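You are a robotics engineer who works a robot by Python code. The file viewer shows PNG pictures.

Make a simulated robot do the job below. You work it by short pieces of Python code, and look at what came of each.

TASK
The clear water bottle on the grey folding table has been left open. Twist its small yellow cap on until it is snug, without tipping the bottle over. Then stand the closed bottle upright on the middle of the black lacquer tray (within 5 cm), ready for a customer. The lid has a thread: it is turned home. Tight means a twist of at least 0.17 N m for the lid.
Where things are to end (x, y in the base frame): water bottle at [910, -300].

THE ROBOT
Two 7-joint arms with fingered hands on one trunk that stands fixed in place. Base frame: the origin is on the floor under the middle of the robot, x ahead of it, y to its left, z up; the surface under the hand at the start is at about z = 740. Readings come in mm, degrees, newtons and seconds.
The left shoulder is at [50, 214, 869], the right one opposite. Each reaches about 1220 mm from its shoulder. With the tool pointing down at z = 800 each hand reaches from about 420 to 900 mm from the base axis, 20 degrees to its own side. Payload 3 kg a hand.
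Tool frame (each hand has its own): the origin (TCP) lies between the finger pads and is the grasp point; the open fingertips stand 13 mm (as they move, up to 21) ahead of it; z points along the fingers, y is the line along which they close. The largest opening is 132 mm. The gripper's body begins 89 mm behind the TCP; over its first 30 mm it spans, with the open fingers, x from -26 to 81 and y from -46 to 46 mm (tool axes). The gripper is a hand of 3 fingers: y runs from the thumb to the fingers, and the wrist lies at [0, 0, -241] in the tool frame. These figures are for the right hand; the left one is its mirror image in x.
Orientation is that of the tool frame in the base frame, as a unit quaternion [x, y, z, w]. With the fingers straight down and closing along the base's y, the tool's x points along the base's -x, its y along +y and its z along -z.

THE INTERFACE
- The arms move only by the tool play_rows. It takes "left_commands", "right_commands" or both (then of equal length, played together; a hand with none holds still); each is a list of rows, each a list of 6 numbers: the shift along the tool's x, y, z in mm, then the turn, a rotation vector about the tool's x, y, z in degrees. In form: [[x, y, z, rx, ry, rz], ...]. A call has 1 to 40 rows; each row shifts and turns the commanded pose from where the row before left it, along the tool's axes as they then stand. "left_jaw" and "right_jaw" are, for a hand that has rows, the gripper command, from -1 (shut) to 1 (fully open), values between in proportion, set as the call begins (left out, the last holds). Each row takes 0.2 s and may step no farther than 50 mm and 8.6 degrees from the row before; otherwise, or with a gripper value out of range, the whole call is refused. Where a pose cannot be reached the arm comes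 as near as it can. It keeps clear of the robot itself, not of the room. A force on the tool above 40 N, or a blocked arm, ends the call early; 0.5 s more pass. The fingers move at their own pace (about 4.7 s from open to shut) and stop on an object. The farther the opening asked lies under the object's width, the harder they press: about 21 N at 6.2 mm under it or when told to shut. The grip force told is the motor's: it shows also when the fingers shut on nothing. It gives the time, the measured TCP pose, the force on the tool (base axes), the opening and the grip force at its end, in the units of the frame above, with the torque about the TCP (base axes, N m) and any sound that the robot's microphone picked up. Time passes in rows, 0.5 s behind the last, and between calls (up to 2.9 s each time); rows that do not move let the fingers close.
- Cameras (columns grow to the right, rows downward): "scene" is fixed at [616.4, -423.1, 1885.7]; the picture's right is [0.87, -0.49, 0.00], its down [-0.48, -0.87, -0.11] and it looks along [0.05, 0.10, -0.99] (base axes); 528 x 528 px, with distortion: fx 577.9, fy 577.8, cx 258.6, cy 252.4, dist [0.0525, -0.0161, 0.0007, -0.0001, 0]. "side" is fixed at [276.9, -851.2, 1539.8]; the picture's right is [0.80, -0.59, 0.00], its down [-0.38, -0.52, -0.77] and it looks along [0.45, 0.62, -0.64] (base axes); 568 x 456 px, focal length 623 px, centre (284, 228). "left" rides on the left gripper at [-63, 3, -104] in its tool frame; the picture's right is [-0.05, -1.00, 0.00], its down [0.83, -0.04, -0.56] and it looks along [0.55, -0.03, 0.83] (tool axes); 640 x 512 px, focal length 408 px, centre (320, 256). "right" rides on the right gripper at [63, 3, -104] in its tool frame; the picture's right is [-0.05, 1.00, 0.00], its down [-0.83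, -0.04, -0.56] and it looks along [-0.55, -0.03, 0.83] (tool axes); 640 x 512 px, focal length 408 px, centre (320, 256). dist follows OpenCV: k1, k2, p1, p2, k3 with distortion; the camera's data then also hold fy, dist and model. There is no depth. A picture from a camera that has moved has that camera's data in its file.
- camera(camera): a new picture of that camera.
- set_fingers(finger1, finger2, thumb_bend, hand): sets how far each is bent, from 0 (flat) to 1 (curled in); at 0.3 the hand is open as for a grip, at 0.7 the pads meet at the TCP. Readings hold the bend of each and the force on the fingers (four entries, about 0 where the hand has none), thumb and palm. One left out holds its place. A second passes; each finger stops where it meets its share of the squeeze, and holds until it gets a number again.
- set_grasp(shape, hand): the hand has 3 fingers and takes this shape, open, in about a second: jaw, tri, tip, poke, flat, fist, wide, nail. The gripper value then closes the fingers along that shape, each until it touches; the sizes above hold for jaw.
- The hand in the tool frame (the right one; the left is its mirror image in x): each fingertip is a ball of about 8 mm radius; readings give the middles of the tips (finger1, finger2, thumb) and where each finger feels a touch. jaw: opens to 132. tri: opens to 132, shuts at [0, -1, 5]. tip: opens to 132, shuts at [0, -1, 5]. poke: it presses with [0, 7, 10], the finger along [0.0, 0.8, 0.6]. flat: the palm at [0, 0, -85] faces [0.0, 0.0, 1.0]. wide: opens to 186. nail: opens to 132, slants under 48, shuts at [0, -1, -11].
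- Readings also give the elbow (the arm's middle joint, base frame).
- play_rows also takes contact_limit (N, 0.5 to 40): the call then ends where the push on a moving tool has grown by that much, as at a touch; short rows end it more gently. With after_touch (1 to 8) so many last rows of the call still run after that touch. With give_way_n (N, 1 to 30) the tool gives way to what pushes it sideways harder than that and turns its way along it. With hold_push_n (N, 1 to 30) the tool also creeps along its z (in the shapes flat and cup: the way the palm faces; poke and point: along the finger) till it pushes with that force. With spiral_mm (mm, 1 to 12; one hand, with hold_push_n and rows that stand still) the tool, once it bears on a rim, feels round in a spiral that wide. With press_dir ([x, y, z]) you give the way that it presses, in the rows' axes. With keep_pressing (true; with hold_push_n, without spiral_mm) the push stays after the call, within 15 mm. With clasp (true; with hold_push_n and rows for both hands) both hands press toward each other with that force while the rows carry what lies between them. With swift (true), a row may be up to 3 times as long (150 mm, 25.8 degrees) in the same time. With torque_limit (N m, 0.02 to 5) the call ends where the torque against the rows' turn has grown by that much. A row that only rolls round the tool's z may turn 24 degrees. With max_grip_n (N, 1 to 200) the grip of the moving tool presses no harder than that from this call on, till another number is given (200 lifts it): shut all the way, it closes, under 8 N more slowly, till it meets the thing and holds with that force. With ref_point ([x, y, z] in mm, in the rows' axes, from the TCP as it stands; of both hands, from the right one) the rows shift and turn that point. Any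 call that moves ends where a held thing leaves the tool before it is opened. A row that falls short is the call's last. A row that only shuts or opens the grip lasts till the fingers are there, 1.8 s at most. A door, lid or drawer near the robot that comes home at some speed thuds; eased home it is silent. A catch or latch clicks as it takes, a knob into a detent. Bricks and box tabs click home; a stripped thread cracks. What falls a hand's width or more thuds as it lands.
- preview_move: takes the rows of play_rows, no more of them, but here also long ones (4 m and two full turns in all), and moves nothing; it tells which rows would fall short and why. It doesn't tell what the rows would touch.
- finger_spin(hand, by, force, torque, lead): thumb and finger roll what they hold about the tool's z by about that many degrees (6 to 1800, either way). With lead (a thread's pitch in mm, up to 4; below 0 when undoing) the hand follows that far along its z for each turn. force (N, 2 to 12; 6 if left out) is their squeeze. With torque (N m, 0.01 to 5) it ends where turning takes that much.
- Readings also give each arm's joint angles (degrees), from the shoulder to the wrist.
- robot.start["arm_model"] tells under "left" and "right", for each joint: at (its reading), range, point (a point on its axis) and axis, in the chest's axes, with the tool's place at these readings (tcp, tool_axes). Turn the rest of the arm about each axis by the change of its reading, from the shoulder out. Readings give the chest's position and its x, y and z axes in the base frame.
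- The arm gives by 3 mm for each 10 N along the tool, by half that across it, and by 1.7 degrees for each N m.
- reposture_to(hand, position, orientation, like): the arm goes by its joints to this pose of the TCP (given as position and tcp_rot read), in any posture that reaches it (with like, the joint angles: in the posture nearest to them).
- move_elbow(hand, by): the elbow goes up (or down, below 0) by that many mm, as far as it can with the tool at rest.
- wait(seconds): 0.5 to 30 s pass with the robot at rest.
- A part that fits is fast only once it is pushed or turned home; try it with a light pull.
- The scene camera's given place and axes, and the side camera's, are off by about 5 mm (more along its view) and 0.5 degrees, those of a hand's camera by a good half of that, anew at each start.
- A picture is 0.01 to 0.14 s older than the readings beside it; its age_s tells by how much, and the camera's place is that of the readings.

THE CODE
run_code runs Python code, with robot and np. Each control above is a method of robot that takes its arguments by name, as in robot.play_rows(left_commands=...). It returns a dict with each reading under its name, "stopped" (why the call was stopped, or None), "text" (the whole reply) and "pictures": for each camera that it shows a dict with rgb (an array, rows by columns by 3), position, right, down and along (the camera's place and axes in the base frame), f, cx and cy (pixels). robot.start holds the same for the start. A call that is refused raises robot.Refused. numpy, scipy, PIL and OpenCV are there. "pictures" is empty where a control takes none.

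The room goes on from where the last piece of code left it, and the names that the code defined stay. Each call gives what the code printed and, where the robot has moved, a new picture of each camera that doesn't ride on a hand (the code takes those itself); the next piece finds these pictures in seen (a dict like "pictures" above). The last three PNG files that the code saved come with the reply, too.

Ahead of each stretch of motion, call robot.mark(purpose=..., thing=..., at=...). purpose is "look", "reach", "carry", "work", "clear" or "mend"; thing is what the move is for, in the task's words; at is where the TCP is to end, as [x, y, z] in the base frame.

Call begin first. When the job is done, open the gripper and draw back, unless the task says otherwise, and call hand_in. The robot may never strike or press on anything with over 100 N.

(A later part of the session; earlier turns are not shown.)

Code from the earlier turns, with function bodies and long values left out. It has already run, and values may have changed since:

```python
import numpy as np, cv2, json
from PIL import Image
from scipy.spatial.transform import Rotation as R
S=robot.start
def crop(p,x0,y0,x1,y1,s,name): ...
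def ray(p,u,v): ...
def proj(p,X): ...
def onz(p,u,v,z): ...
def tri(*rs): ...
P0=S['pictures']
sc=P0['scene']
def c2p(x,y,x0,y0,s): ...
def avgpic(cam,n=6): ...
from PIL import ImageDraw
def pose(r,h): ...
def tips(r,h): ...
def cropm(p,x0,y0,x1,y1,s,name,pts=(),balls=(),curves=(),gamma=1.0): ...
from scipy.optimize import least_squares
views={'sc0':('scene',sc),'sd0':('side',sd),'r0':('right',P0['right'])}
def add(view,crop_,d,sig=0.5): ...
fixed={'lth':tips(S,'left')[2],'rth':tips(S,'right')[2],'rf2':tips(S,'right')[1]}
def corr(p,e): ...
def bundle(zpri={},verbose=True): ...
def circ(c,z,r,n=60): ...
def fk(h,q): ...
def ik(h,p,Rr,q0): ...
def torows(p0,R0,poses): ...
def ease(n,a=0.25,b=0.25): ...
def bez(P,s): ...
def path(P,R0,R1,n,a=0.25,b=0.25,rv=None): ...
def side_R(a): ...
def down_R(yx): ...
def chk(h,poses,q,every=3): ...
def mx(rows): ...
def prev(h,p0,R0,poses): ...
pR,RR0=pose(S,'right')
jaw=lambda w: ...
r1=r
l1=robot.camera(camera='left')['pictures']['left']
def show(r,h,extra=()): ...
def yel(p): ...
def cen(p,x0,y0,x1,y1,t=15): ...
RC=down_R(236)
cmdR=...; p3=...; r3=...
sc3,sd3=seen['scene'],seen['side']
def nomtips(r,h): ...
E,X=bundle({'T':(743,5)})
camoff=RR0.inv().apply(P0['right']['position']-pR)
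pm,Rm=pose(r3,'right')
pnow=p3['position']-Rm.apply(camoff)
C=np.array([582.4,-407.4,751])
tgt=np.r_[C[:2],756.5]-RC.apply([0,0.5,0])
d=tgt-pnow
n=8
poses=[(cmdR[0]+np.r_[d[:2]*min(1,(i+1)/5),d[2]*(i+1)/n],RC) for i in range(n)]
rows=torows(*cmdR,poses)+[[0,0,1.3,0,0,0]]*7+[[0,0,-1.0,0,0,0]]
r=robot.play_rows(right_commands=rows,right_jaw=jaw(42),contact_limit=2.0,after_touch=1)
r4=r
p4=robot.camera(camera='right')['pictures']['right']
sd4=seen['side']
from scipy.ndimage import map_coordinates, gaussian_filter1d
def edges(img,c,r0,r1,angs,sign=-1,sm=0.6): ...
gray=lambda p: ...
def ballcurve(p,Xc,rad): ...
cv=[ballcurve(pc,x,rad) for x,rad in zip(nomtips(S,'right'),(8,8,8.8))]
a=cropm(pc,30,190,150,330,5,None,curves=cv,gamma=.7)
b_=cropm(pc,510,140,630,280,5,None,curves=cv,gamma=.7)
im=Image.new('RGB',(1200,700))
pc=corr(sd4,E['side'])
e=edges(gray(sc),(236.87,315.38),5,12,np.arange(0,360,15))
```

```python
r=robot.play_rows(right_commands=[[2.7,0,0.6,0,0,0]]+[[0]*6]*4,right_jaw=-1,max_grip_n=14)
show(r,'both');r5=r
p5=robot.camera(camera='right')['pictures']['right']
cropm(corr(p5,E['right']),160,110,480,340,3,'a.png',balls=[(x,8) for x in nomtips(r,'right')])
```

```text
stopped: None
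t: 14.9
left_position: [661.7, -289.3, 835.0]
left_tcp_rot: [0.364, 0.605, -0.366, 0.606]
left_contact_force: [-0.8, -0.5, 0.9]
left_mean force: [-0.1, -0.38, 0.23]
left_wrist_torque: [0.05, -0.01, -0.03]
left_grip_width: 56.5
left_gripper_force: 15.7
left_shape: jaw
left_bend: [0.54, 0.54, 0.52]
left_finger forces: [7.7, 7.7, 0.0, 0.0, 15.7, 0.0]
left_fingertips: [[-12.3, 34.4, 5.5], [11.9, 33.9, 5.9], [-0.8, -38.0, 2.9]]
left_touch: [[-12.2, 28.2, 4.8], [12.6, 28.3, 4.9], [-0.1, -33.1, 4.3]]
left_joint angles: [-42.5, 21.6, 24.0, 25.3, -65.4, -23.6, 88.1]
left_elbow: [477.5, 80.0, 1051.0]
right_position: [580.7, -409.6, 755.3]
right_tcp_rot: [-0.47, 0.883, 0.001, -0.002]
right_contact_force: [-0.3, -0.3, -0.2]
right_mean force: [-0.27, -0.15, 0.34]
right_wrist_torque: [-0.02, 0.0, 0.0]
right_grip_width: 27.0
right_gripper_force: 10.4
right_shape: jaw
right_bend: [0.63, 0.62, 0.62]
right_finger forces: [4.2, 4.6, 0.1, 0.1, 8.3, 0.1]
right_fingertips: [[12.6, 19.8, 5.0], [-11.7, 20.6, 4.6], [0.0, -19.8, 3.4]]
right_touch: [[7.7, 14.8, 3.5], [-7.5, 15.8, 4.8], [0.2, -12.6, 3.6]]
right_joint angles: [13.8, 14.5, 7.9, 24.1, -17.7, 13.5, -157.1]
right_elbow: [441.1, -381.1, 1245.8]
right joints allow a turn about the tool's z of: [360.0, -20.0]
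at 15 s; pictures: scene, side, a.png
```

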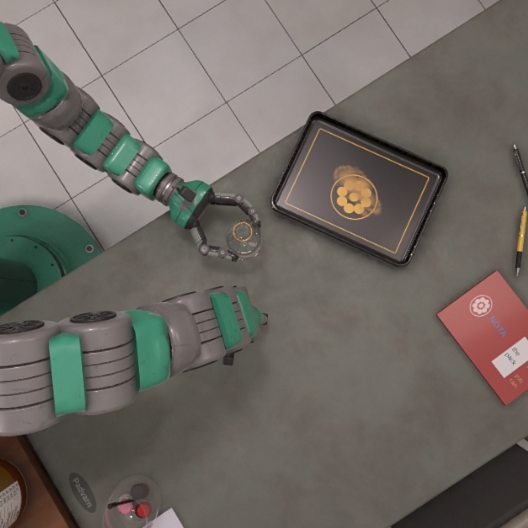

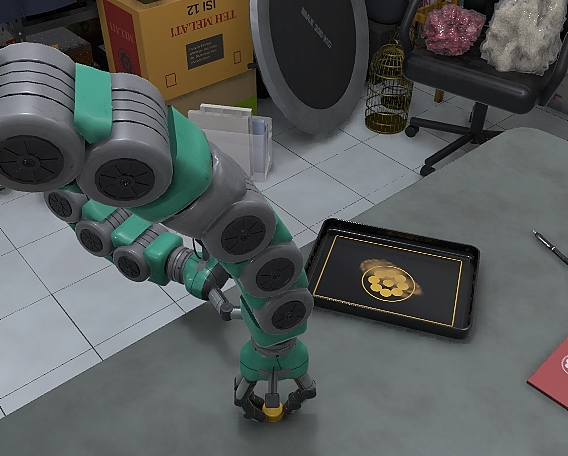

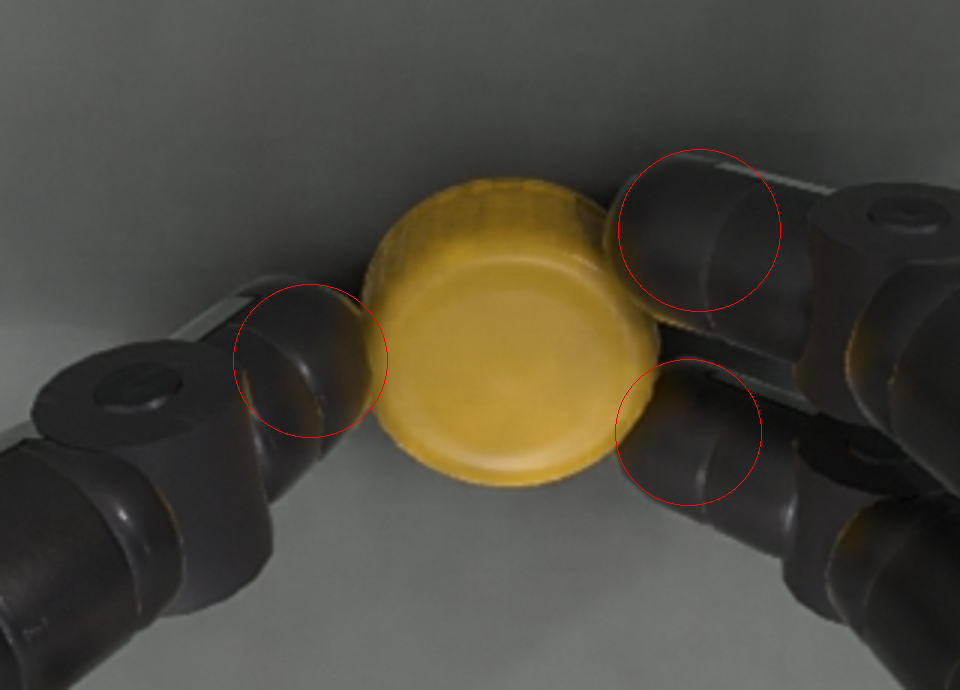

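```python
capt=np.array([0,2.3,0])
RN=down_R(250)
N=np.array([660.5,-292.0])
p0=np.array(r5['right_position'],float)
hv=np.r_[N,987]-RN.apply(capt)
pr=path([p0,p0+[0,0,200],np.r_[p0[:2]+[20,30],1060],hv+[0,0,48],hv],RC,RN,13,0.25,0.35)
for p,_ in pr: print(p,round(np.linalg.norm(p[:2]-N),1))
rows=torows(p0,RC,pr);print(mx(rows))
t=robot.preview_move(right_commands=rows)['text'];print(t)
```

```text
[ 580.71 -409.59  761.52] 142.1
[ 580.82 -409.41  780.17] 141.9
[ 581.39 -408.58  811.23] 140.9
[ 583.   -406.2   851.54] 138.0
[ 586.   -401.81  891.59] 132.7
[ 591.04 -394.5   930.99] 123.8
[ 599.22 -382.72  968.71] 109.5
[ 612.43 -363.82 1001.68] 86.4
[ 632.23 -335.69 1020.86] 52.0
[ 649.81 -310.86 1017.6 ] 21.7
[ 659.63 -297.04 1003.7 ] 5.1
[ 662.46 -293.07  991.42] 2.2
[ 662.66 -292.79  987.  ] 2.3
(np.float64(40.40496783269582), np.float64(1.5330926594464616))
every row is in reach
right fingertips at the last pose, as now bent (base frame): [[639.0, -297.0, 981.0], [647.0, -274.0, 981.0], [681.0, -299.0, 983.0]]
at 15 s; pictures: scene, side
```

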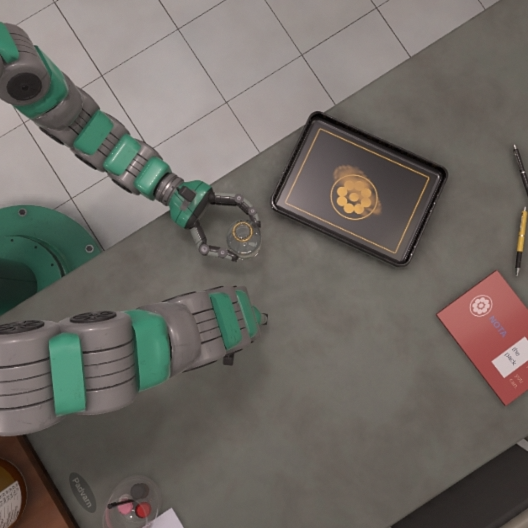

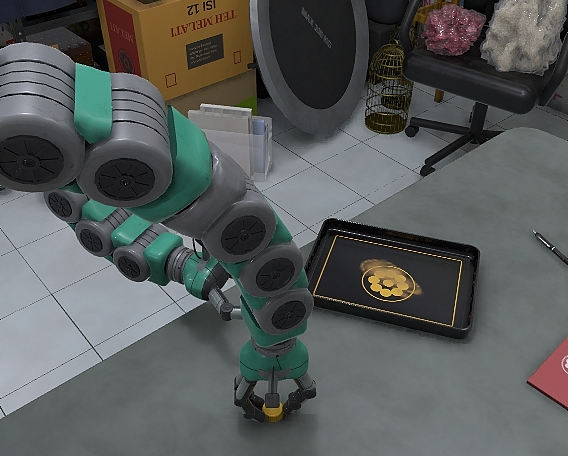

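```python
hv=np.r_[N,996]-RN.apply(capt)
pr=path([p0,p0+[0,0,200],np.r_[p0[:2]+[20,30],1055],hv+[0,0,40],hv],RC,RN,13,0.25,0.35)
robot.mark(purpose='carry',thing='yellow cap',at=[float(hv[0]),float(hv[1]),962.])
r=robot.play_rows(right_commands=torows(p0,RC,pr));cmdR=pr[-1]
show(r,'both');r6=r;print(hv,RN.as_quat())
p6=robot.camera(camera='right')['pictures']['right']
cropm(corr(p6,E['right']),220,90,440,290,5,'a.png',curves=[circ(N,939,16.5),circ(N,955,12.5)])
Image.fromarray(p6['rgb']).save('b.png')
```

```text
stopped: None
t: 18.0
left_position: [661.7, -289.3, 835.0]
left_tcp_rot: [0.364, 0.605, -0.366, 0.606]
left_contact_force: [-0.7, -0.4, 0.1]
left_wrist_torque: [0.01, 0.0, -0.03]
left_grip_width: 56.4
left_gripper_force: 15.5
left_shape: jaw
left_bend: [0.54, 0.54, 0.52]
left_finger forces: [7.7, 7.7, 0.0, 0.0, 15.8, 0.1]
left_fingertips: [[-12.3, 34.4, 5.5], [11.9, 33.9, 5.9], [-0.8, -38.0, 2.9]]
left_touch: [[-12.8, 28.7, 5.3], [12.1, 29.1, 4.6], [-0.4, -33.6, 4.0]]
left_joint angles: [-42.5, 21.6, 24.0, 25.3, -65.4, -23.6, 88.0]
left_elbow: [477.5, 80.0, 1051.0]
right_position: [662.2, -293.0, 995.2]
right_tcp_rot: [-0.573, 0.819, 0.001, 0.002]
right_contact_force: [-0.4, -0.3, -0.7]
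right_wrist_torque: [0.01, -0.01, 0.03]
right_grip_width: 25.8
right_gripper_force: 14.2
right_shape: jaw
right_bend: [0.63, 0.63, 0.63]
right_finger forces: [5.8, 6.9, 0.1, 0.0, 11.6, 0.0]
right_fingertips: [[12.2, 19.2, 4.2], [-12.2, 20.0, 5.7], [-0.2, -20.1, 4.0]]
right_touch: [[7.7, 15.5, 3.8], [-8.8, 16.1, 4.2], [-1.3, -13.9, 4.2]]
right_joint angles: [-3.4, 11.6, 8.1, 15.5, -13.1, 27.5, -164.2]
right_elbow: [421.5, -272.3, 1366.3]
right joints allow a turn about the tool's z of: [340.0, -10.0]
[ 662.66 -292.79  996.  ] [-0.57  0.82  0.    0.  ]
at 18 s; pictures: scene, side, a.png, b.png
```

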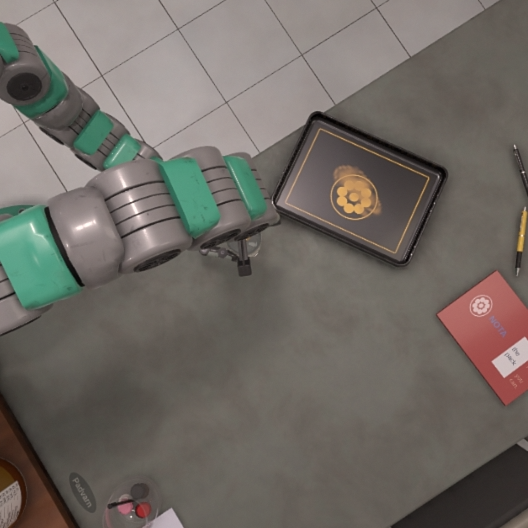

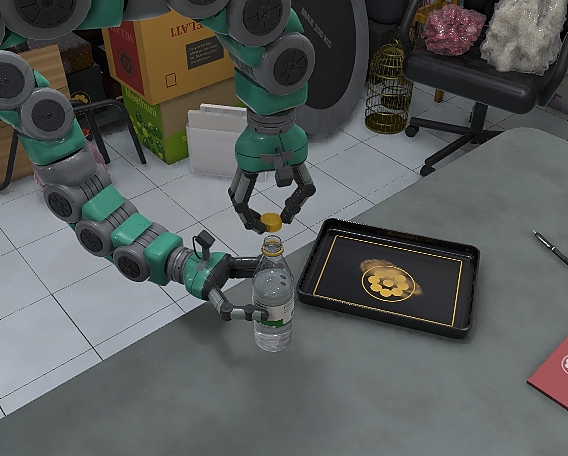

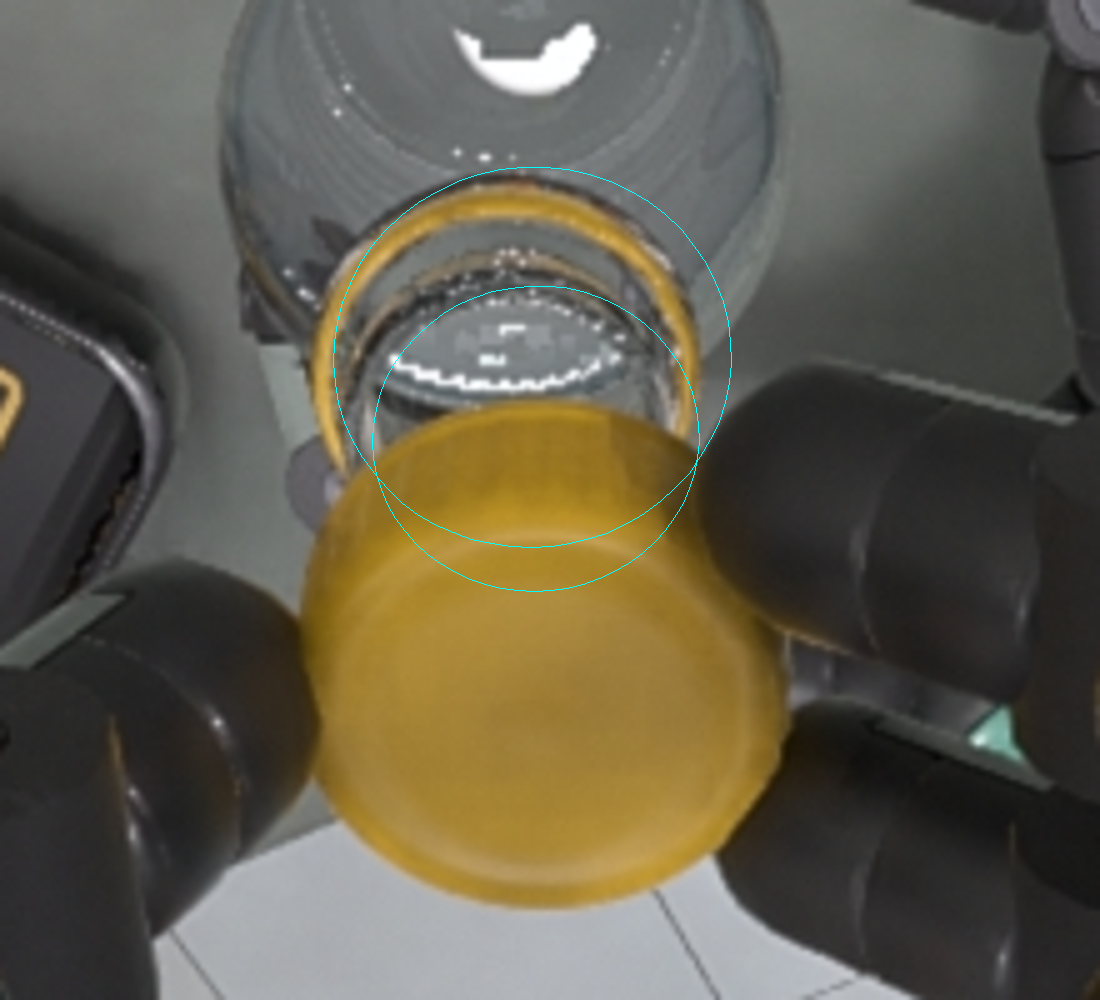

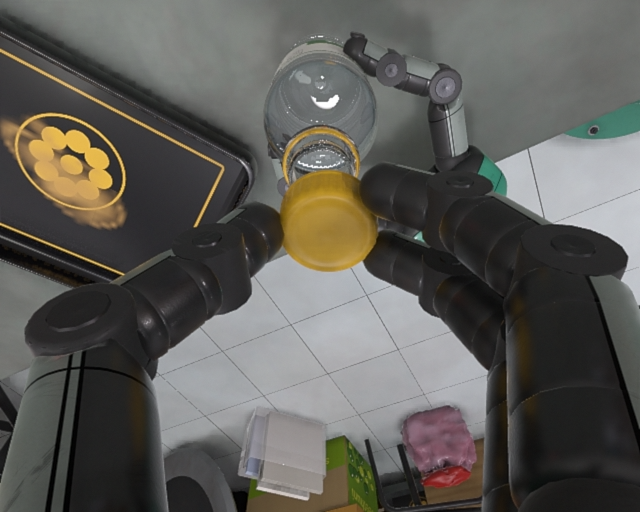

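```python
sd6=avgpic('side',4);sc6=seen['scene']
Rm=pose(r6,'right')[1];print('tcp by picture',p6['position']-Rm.apply([63,3,-104]))
pc=corr(p6,E['right'])
def fitc(p,uv,z):
    Q=np.array([onz(p,u,v,z)[:2] for u,v in uv])
    s=least_squares(lambda x:np.linalg.norm(Q-x[:2],axis=1)-x[2],np.r_[Q.mean(0),15],loss='soft_l1',f_scale=0.2);return s.x,np.std(s.fun)
Y=yel(p6)
er=edges(Y,c2p(507,375,220,90,5),33,44,np.arange(165,375,5))
eb=edges(Y,c2p(540,600,220,90,5),30,50,np.arange(228,305,4))
et=edges(Y,c2p(545,690,220,90,5),36,54,np.arange(0,170,5))
for z in(937,939,941,943):print('ring',z,fitc(pc,er,z))
for z in(979,981,983):print('cap bottom',z,fitc(pc,eb,z))
for z in(991,993,995):print('cap top',z,fitc(pc,et,z))
cropm(sd6,245,200,300,265,16,'a.png')
```

```text
tcp by picture [ 661.33 -291.64  994.68]
ring 937 (array([ 663.44, -290.77,   16.21]), np.float64(0.122666075548832))
ring 939 (array([ 663.14, -291.51,   16.02]), np.float64(0.12116529335426345))
ring 941 (array([ 662.85, -292.25,   15.82]), np.float64(0.11966467069330246))
ring 943 (array([ 662.55, -292.99,   15.62]), np.float64(0.11816420645562485))
cap bottom 979 (array([ 661.97, -289.19,   16.56]), np.float64(0.03200720263636196))
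cap bottom 981 (array([ 661.59, -290.21,   16.29]), np.float64(0.031482103452604125))
cap bottom 983 (array([ 661.21, -291.23,   16.01]), np.float64(0.03095700673952516))
cap top 991 (array([ 661.49, -289.83,   15.2 ]), np.float64(0.11009586418300235))
cap top 993 (array([ 661.08, -290.95,   14.92]), np.float64(0.10808585853159727))
cap top 995 (array([ 660.66, -292.07,   14.65]), np.float64(0.10607586787622103))
at 18 s; pictures: a.png
```

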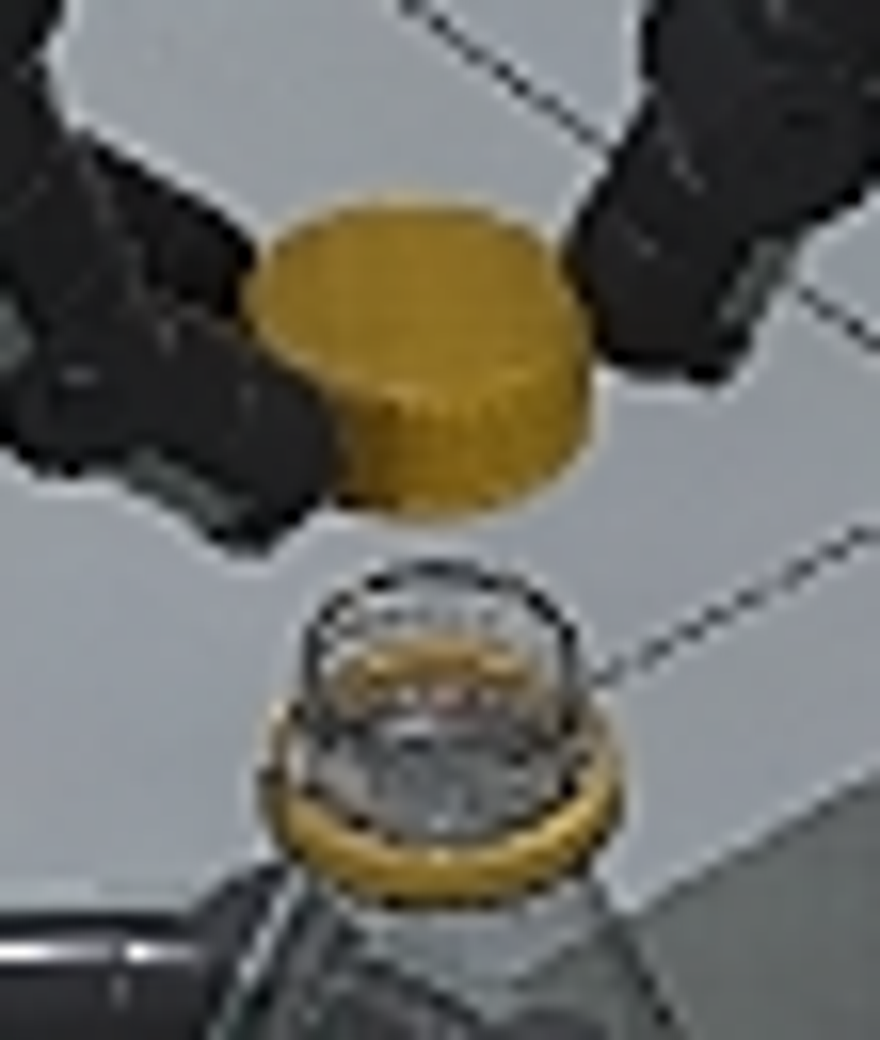

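```python
ps=corr(sd6,E['side'])
def rayto(p,Xp): d=np.array(Xp)-p['position'];return p['position'],d/np.linalg.norm(d)
ct=tri(ray(ps,*c2p(418,306,245,200,16)),rayto(pc,[661.08,-290.95,993]));print('cap top',ct)
rg=tri(ray(ps,*c2p(441,782,245,200,16)),rayto(pc,[663.14,-291.51,939]));print('ring',rg)
print(rg[0]-ct[0], RN.inv().apply(rg[0]-ct[0]))
cv=[circ(ct[0],ct[0][2],15.1),circ(ct[0],ct[0][2]-12,15.1),circ(rg[0],rg[0][2],16),circ(rg[0],rg[0][2]+15.5,12.5)]
cropm(ps,245,200,300,265,16,'a.png',curves=cv)
cropm(pc,240,20,420,290,4,'b.png',curves=cv+[circ(rg[0],740,29),circ(rg[0],850,32.5),circ(rg[0],878,32.5)])
```

```text
cap top (array([ 660.74, -291.37,  994.07]), [0.21, 0.21])
ring (array([ 663.35, -290.29,  936.25]), [0.28, 0.28])
[  2.61   1.08 -57.82] [-1.91 -2.09 57.82]
at 18 s; pictures: a.png, b.png
```

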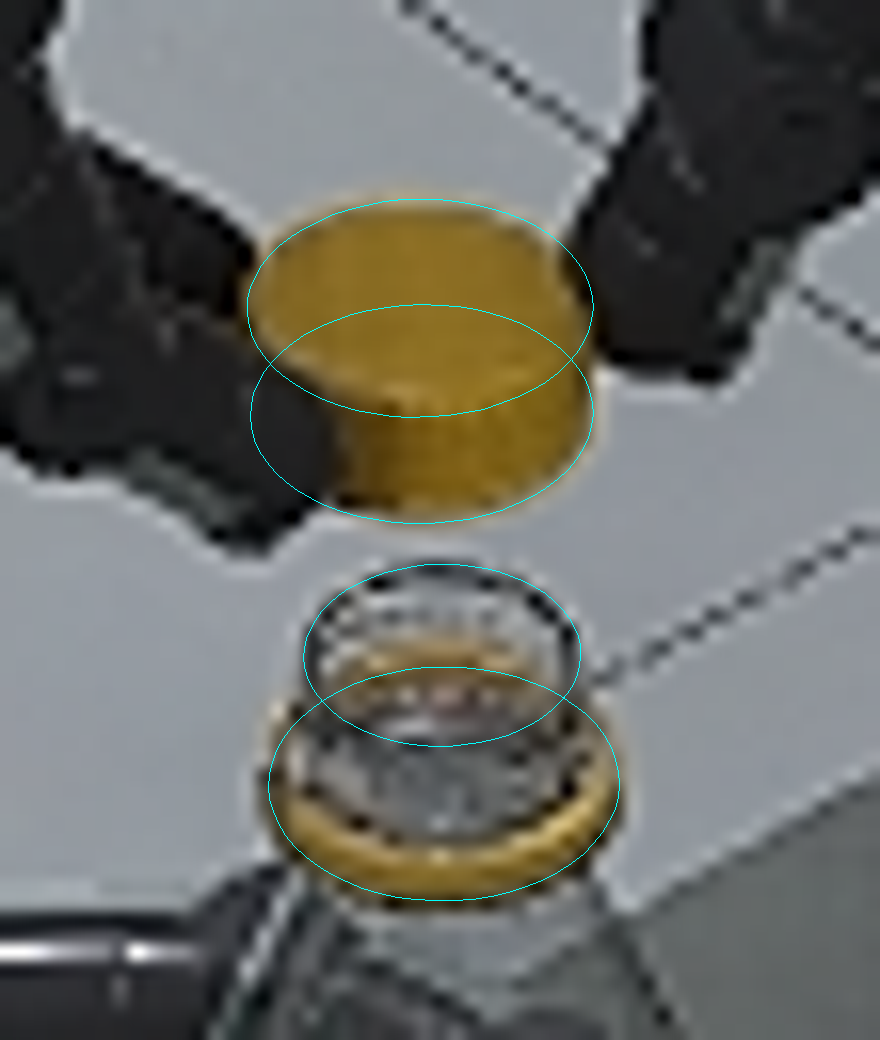

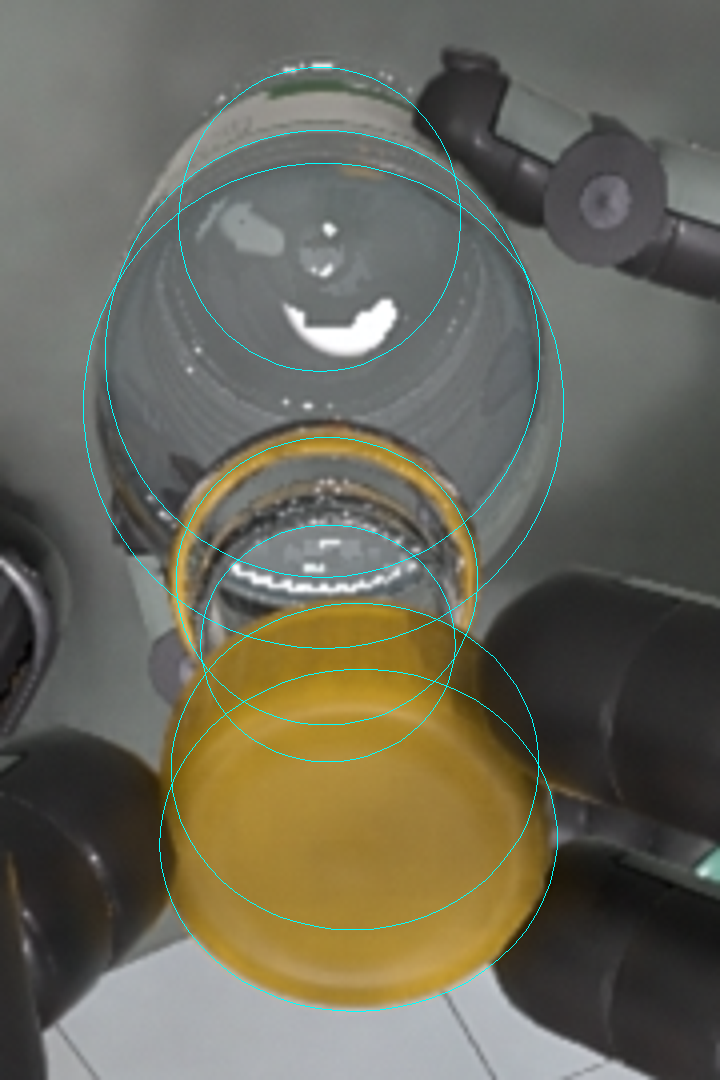

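```python
rows=[[-1.3/4,-2.0/4,5,0,0,0]]*4+[[0,0,4.5,0,0,0]]+[[0,0,2,0,0,0]]*10
r=robot.play_rows(right_commands=rows,contact_limit=3)
show(r,'both');r7=r
p7=robot.camera(camera='right')['pictures']['right']
cropm(p7,220,90,440,290,4,'a.png')
sd7=avgpic('side',3);cropm(sd7,245,210,300,275,14,'b.png')
```

```text
stopped: stopped in row 11 (right hand): the force on the tool changed by as much as was asked; the commanded pose now lies on the row's line, as far along as the tool got
t: 20.6
left_position: [661.8, -289.2, 835.0]
left_tcp_rot: [0.363, 0.606, -0.365, 0.607]
left_contact_force: [0.1, 0.5, 0.1]
left_wrist_torque: [0.01, 0.02, -0.02]
left_grip_width: 56.4
left_gripper_force: 16.0
left_shape: jaw
left_bend: [0.54, 0.54, 0.52]
left_finger forces: [7.7, 7.7, 0.0, 0.0, 14.9, 0.0]
left_fingertips: [[-12.3, 34.4, 5.5], [11.9, 33.9, 5.9], [-0.8, -38.0, 2.9]]
left_touch: [[-11.9, 29.1, 5.4], [12.5, 28.9, 5.5], [-0.2, -33.3, 3.6]]
left_joint angles: [-42.5, 21.6, 23.9, 25.3, -65.4, -23.6, 88.1]
left_elbow: [477.5, 80.0, 1051.0]
right_position: [663.5, -292.4, 965.9]
right_tcp_rot: [-0.572, 0.82, 0.001, 0.002]
right_contact_force: [0.0, -0.2, 1.8]
right_wrist_torque: [-0.02, -0.01, 0.0]
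right_grip_width: 25.5
right_gripper_force: 13.8
right_shape: jaw
right_bend: [0.64, 0.63, 0.63]
right_finger forces: [6.7, 6.9, 0.0, 0.1, 12.0, 0.0]
right_fingertips: [[12.2, 19.2, 4.2], [-12.8, 20.9, 5.3], [0.4, -19.9, 3.0]]
right_touch: [[8.4, 15.1, 4.1], [-9.1, 17.0, 4.7], [-1.5, -13.9, 4.6]]
right_joint angles: [-3.2, 12.1, 8.2, 16.3, -13.4, 25.9, -163.8]
right_elbow: [435.7, -277.1, 1353.0]
right joints allow a turn about the tool's z of: [340.0, -10.0]
stopped in row 11 (right hand): the force on the tool changed by as much as was asked; the commanded pose now lies on the row's line, as far along as the tool got
at 21 s; pictures: scene, side, a.png, b.png
```

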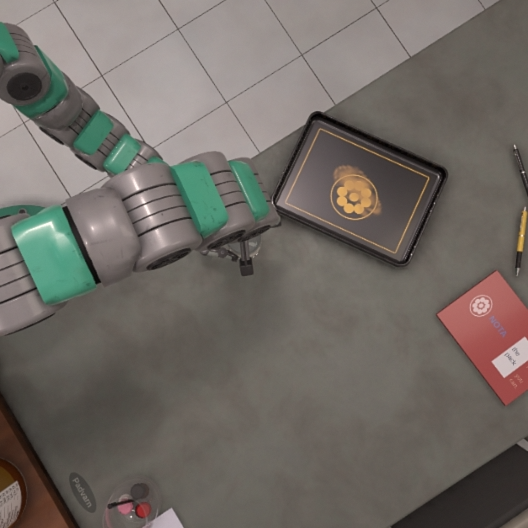

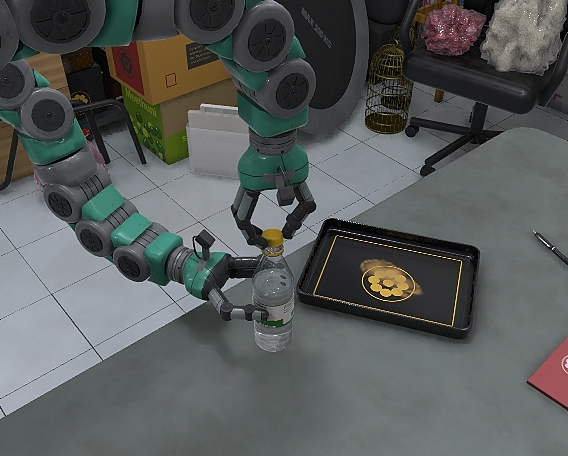

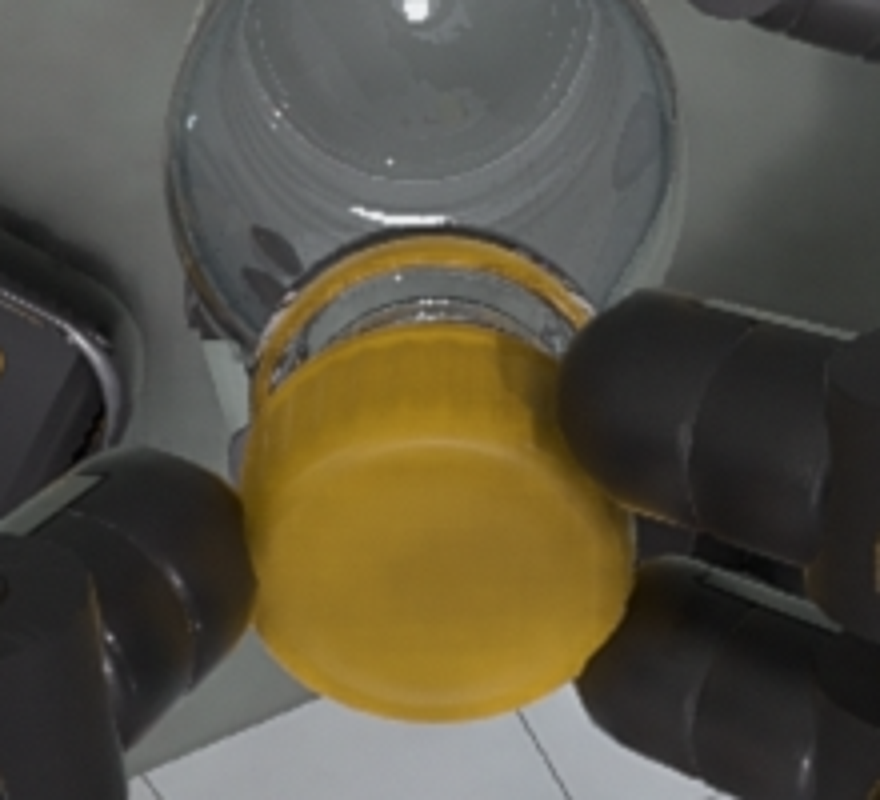

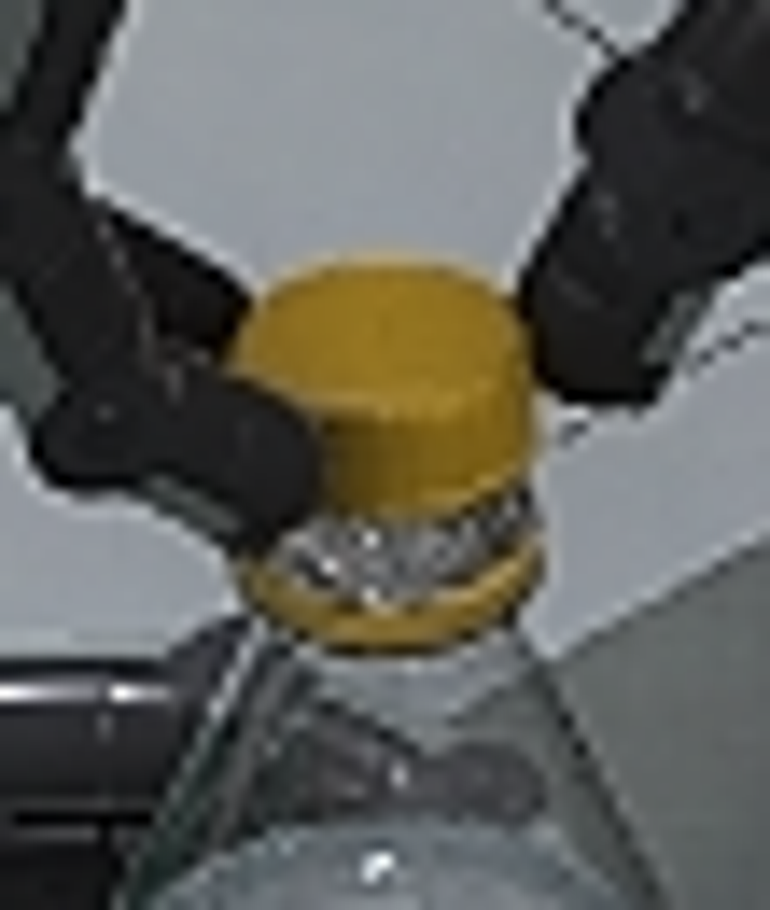

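```python
p7=avgpic('right',6)
def enh(p,box=(265,135,395,285),s=5):
    x0,y0,x1,y1=box;a=p.get('rgbf',p['rgb'].astype(float))[y0:y1,x0:x1]
    a=cv2.resize(a,None,fx=s,fy=s,interpolation=cv2.INTER_CUBIC);g=cv2.GaussianBlur(a,(0,0),4*s)
    return np.clip(g+3*(a-g),0,255).astype(np.uint8)
Image.fromarray(np.hstack([enh(p5),enh(p6),enh(p7)])).save('a.png')
a=cropm(sd6,245,200,300,265,10,None);b_=cropm(sd7,245,200,300,265,10,None)
Image.fromarray(np.hstack([a,b_])).save('b.png')
pc7=corr(p7,E['right']);Y=yel(p7)
print('tcp by picture',p7['position']-pose(r7,'right')[1].apply([63,3,-104]))
er7=edges(Y,c2p(432,410,220,90,4),39,48,np.arange(190,325,4))
for z in(936,938,940):print('ring',z,fitc(pc7,er7,z))
```

```text
tcp by picture [ 665.   -291.2   965.58]
ring 936 (array([ 663.92, -290.8 ,   16.12]), np.float64(0.07342975452577837))
ring 938 (array([ 663.6 , -291.69,   15.88]), np.float64(0.07234412392782882))
ring 940 (array([ 663.28, -292.57,   15.64]), np.float64(0.07125874992442119))
at 21 s; pictures: a.png, b.png
```

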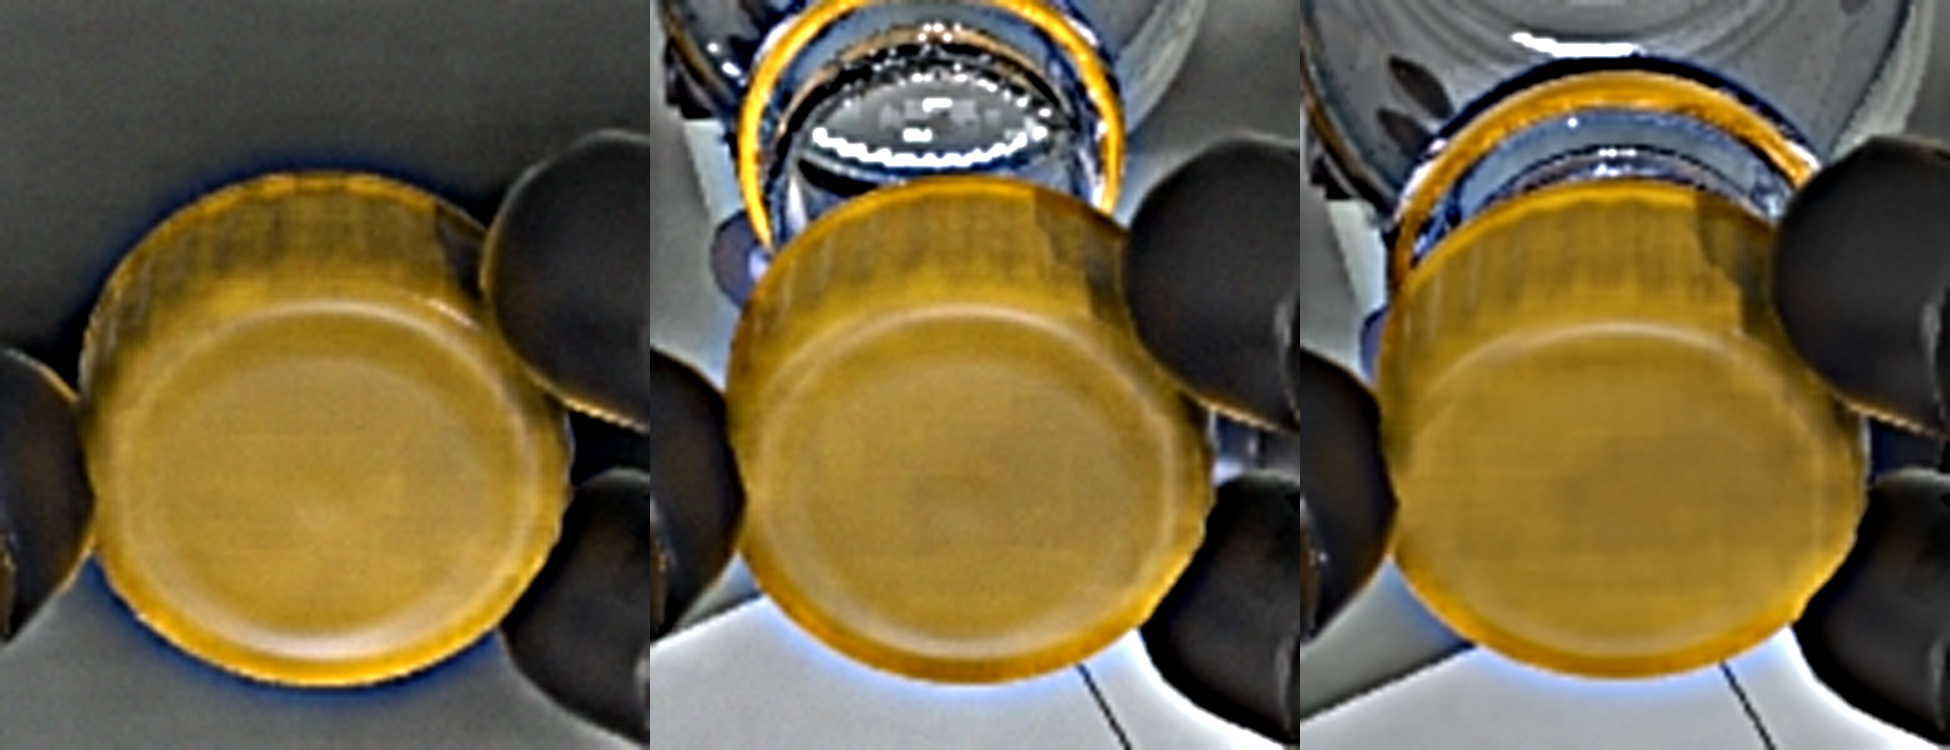

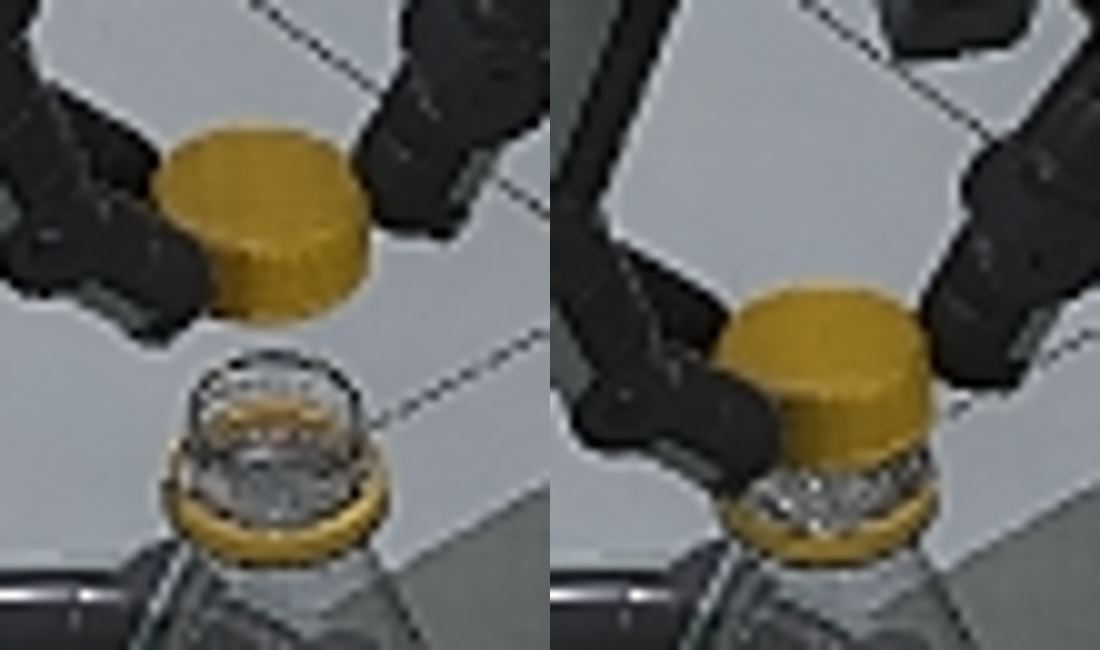

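```python
# camera in the tool frame (mean over the pictures so far)
def toolcam():
    ps_=[];Ms=[]
    for p,rr in[(P0['right'],S),(p4,r4),(p5,r5),(p6,r6),(p7,r7)]:
        q=corr(p,E['right']);t,Rr=pose(rr,'right');ps_.append(Rr.inv().apply(q['position']-t));Ms.append(Rr.inv()*R.from_matrix(np.array([q['right'],q['down'],q['along']]).T))
    print(np.array(ps_))
    M=R.concatenate(Ms).mean().as_matrix()
    return dict(position=np.mean(ps_,0),right=M[:,0],down=M[:,1],along=M[:,2],f=407.8,cx=320.,cy=256.)
TC=toolcam()
def chroma(p):
    a=p.get('rgbf',p['rgb'].astype(float));return (a[...,0]-a[...,2])/(a.sum(2)+20)
def circ3(c,Rr,h,rad,n=120):
    t=np.linspace(0,2*np.pi,n);return c+Rr.apply(np.c_[rad*np.cos(t),rad*np.sin(t),np.full(n,h)])
def capcurves(x,m):
    Rr=R.from_rotvec(np.radians([x[3],x[4],0]));c=np.array(x[:3]);Rb,Rt,H,rr=m
    prof=[(H,Rb),(2.0,Rt),(0.8,Rt-0.6),(0,Rt-1.8)]
    return [circ3(c,Rr,h,q) for h,q in prof],circ3(c,Rr,0,rr)
from scipy.spatial import ConvexHull
def sdist(P,uv):
    eq=ConvexHull(P).equations;return (uv@eq[:,:2].T+eq[:,2]).max(1)
def feats(p,ridge_c,ridge_ang,far=True):
    c=(329,222)
    a=np.r_[np.arange(0,8,2),np.arange(42,150,3),np.arange(195,222,3)]
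    e=edges(chroma(p),c,44,52.5,a)
    e=np.r_[e,edges(chroma(p),c,46,53,np.arange(226,302,3))]
    g=gray(p);g=cv2.GaussianBlur(g,(0,0),0.8)-cv2.GaussianBlur(g,(0,0),2.5)
    out=[]
    (cx,cy),ax,by=ridge_c
    for t in np.radians(ridge_ang):
        k=np.arange(0.92,1.07,0.003);u=cx+k*ax*np.cos(t);v=cy+k*by*np.sin(t);j=map_coordinates(g,[v,u],order=3).argmax();out.append((u[j],v[j]))
    return e,np.array(out)
F={'p5':feats(p5,((329.5,230),41,34),np.r_[215:330:4]),'p6':feats(p6,((328,230),41,34),np.r_[215:330:4]),'p7':feats(p7,((329.5,231.5),42,31.5),np.r_[215:330:4])}
def capres(x,m,f):
    cs,rd=capcurves(x,m);return np.r_[sdist(proj(TC,np.vstack(cs)),f[0]),sdist(proj(TC,rd),f[1])]
s=least_squares(lambda v:capres([v[0],v[1],0,0,0],v[2:],F['p5']),[0,2.3,15.2,15.2,14,12.5],loss='soft_l1',f_scale=0.3,diff_step=None,x_scale=1.0)
m=s.x[2:];print('model',s.x,np.std(s.fun))
ims=[];capx={}
for k,p in(('p5',p5),('p6',p6),('p7',p7)):
    s=least_squares(lambda x:capres(x,m,F[k]),[0,2.3,0,0,0],loss='soft_l1',f_scale=0.3);capx[k]=s.x
    cs,rd=capcurves(s.x,m);print(k,s.x,np.std(s.fun),'bottom centre',cs[0][:-1].mean(0))
    q=dict(TC);q['rgb']=p['rgb'];im=cropm(q,270,150,390,280,5,None,curves=[cs[0],cs[1],rd]);d=ImageDraw.Draw(im)
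    for u,v in np.vstack(F[k]):x,y=(u+.5-270)*5,(v+.5-150)*5;d.ellipse((x-1.5,y-1.5,x+1.5,y+1.5),fill='red')
    ims.append(im)
Image.fromarray(np.hstack(ims)).save('a.png')
for z in(26,28,30,32):print('ring7 tool',z,fitc(TC,er7,z)[0],' ring6',fitc(TC,er,z+29.3)[0])
```

```text
[[  63.63    1.95 -105.52]
 [  62.93    0.42 -105.95]
 [  63.41    0.94 -106.95]
 [  62.34    1.8  -105.99]
 [  61.68   -0.48 -106.19]]
model [-0.95  1.02 15.15 15.08 14.31 13.06] 0.8689780246377279
p5 [-0.89  0.92 -0.08 -1.02 -0.25] 0.8218365043160316 bottom centre [-0.95  1.18 14.23]
p6 [-1.59  0.31  1.25 -2.53  0.94] 0.780049515528676 bottom centre [-1.35  0.94 15.55]
p7 [-2.4   0.39  1.76 -2.34  4.75] 1.0908307584527026 bottom centre [-1.21  0.97 16.01]
ring7 tool 26 [ 1.13  1.2  15.68]  ring6 [-0.74 -1.35 15.94]
ring7 tool 28 [ 0.2   1.2  15.91]  ring6 [-1.53 -1.38 16.14]
ring7 tool 30 [-0.73  1.21 16.15]  ring6 [-2.32 -1.4  16.34]
ring7 tool 32 [-1.67  1.21 16.39]  ring6 [-3.1  -1.43 16.53]
at 21 s; pictures: a.png
```

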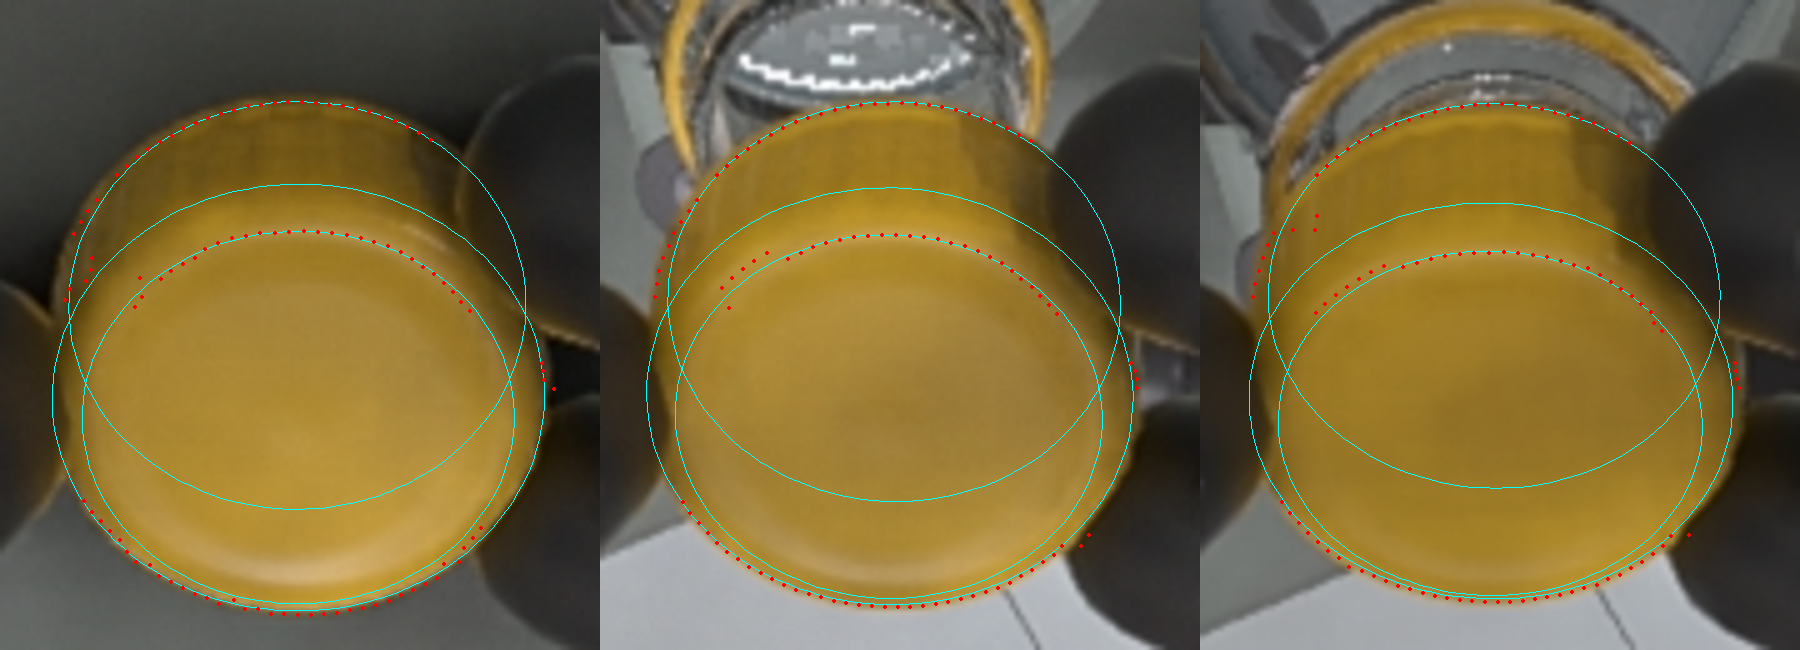

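```python
rows=[[0.9,0.1,-0.5,0,-1.0,0],[0.5,0,0,0,-1.2,0],[0,0,0.8,0,-1.0,0]]+[[1.3*np.sin(np.radians(3.2)),0,1.3,0,0,0]]*11
r=robot.play_rows(right_commands=rows,ref_point=[0,2,15],contact_limit=2.5)
show(r,'both');r8=r
p8=avgpic('right',4);sd8=avgpic('side',3)
Image.fromarray(np.hstack([enh(p7),enh(p8)])).save('a.png')
a=cropm(sd7,245,200,300,265,10,None);b_=cropm(sd8,245,200,300,265,10,None)
Image.fromarray(np.hstack([a,b_])).save('b.png')
```

```text
stopped: stopped in row 9 (right hand): the force on the tool changed by as much as was asked; the commanded pose now lies on the row's line, as far along as the tool got
t: 22.9
left_position: [661.8, -289.1, 835.0]
left_tcp_rot: [0.365, 0.605, -0.366, 0.606]
left_contact_force: [1.0, 0.6, 0.5]
left_wrist_torque: [-0.01, 0.0, 0.01]
left_grip_width: 56.5
left_gripper_force: 16.0
left_shape: jaw
left_bend: [0.54, 0.54, 0.52]
left_finger forces: [7.7, 7.6, 0.0, 0.1, 15.1, 0.0]
left_fingertips: [[-12.3, 34.4, 5.5], [11.9, 33.9, 5.9], [-0.8, -38.0, 2.9]]
left_touch: [[-12.4, 29.6, 4.1], [12.5, 29.1, 5.3], [0.2, -32.6, 5.0]]
left_joint angles: [-42.5, 21.6, 23.9, 25.3, -65.4, -23.6, 88.1]
left_elbow: [477.5, 80.0, 1051.0]
right_position: [663.6, -293.7, 959.9]
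right_tcp_rot: [-0.573, 0.819, 0.013, 0.024]
right_contact_force: [-0.8, -0.5, 0.8]
right_wrist_torque: [0.03, -0.01, -0.03]
right_grip_width: 25.7
right_gripper_force: 14.1
right_shape: jaw
right_bend: [0.64, 0.63, 0.63]
right_finger forces: [5.8, 7.4, 0.0, 0.0, 11.9, 0.1]
right_fingertips: [[12.2, 19.2, 4.2], [-12.8, 20.9, 5.3], [0.4, -19.9, 3.0]]
right_touch: [[6.8, 14.4, 5.3], [-8.9, 16.4, 4.2], [-1.3, -13.6, 3.6]]
right_joint angles: [-3.0, 11.8, 9.7, 16.8, -13.2, 25.1, -165.2]
right_elbow: [427.2, -291.7, 1348.8]
right joints allow a turn about the tool's z of: [350.0, -10.0]
stopped in row 9 (right hand): the force on the tool changed by as much as was asked; the commanded pose now lies on the row's line, as far along as the tool got
at 23 s; pictures: scene, side, a.png, b.png
```

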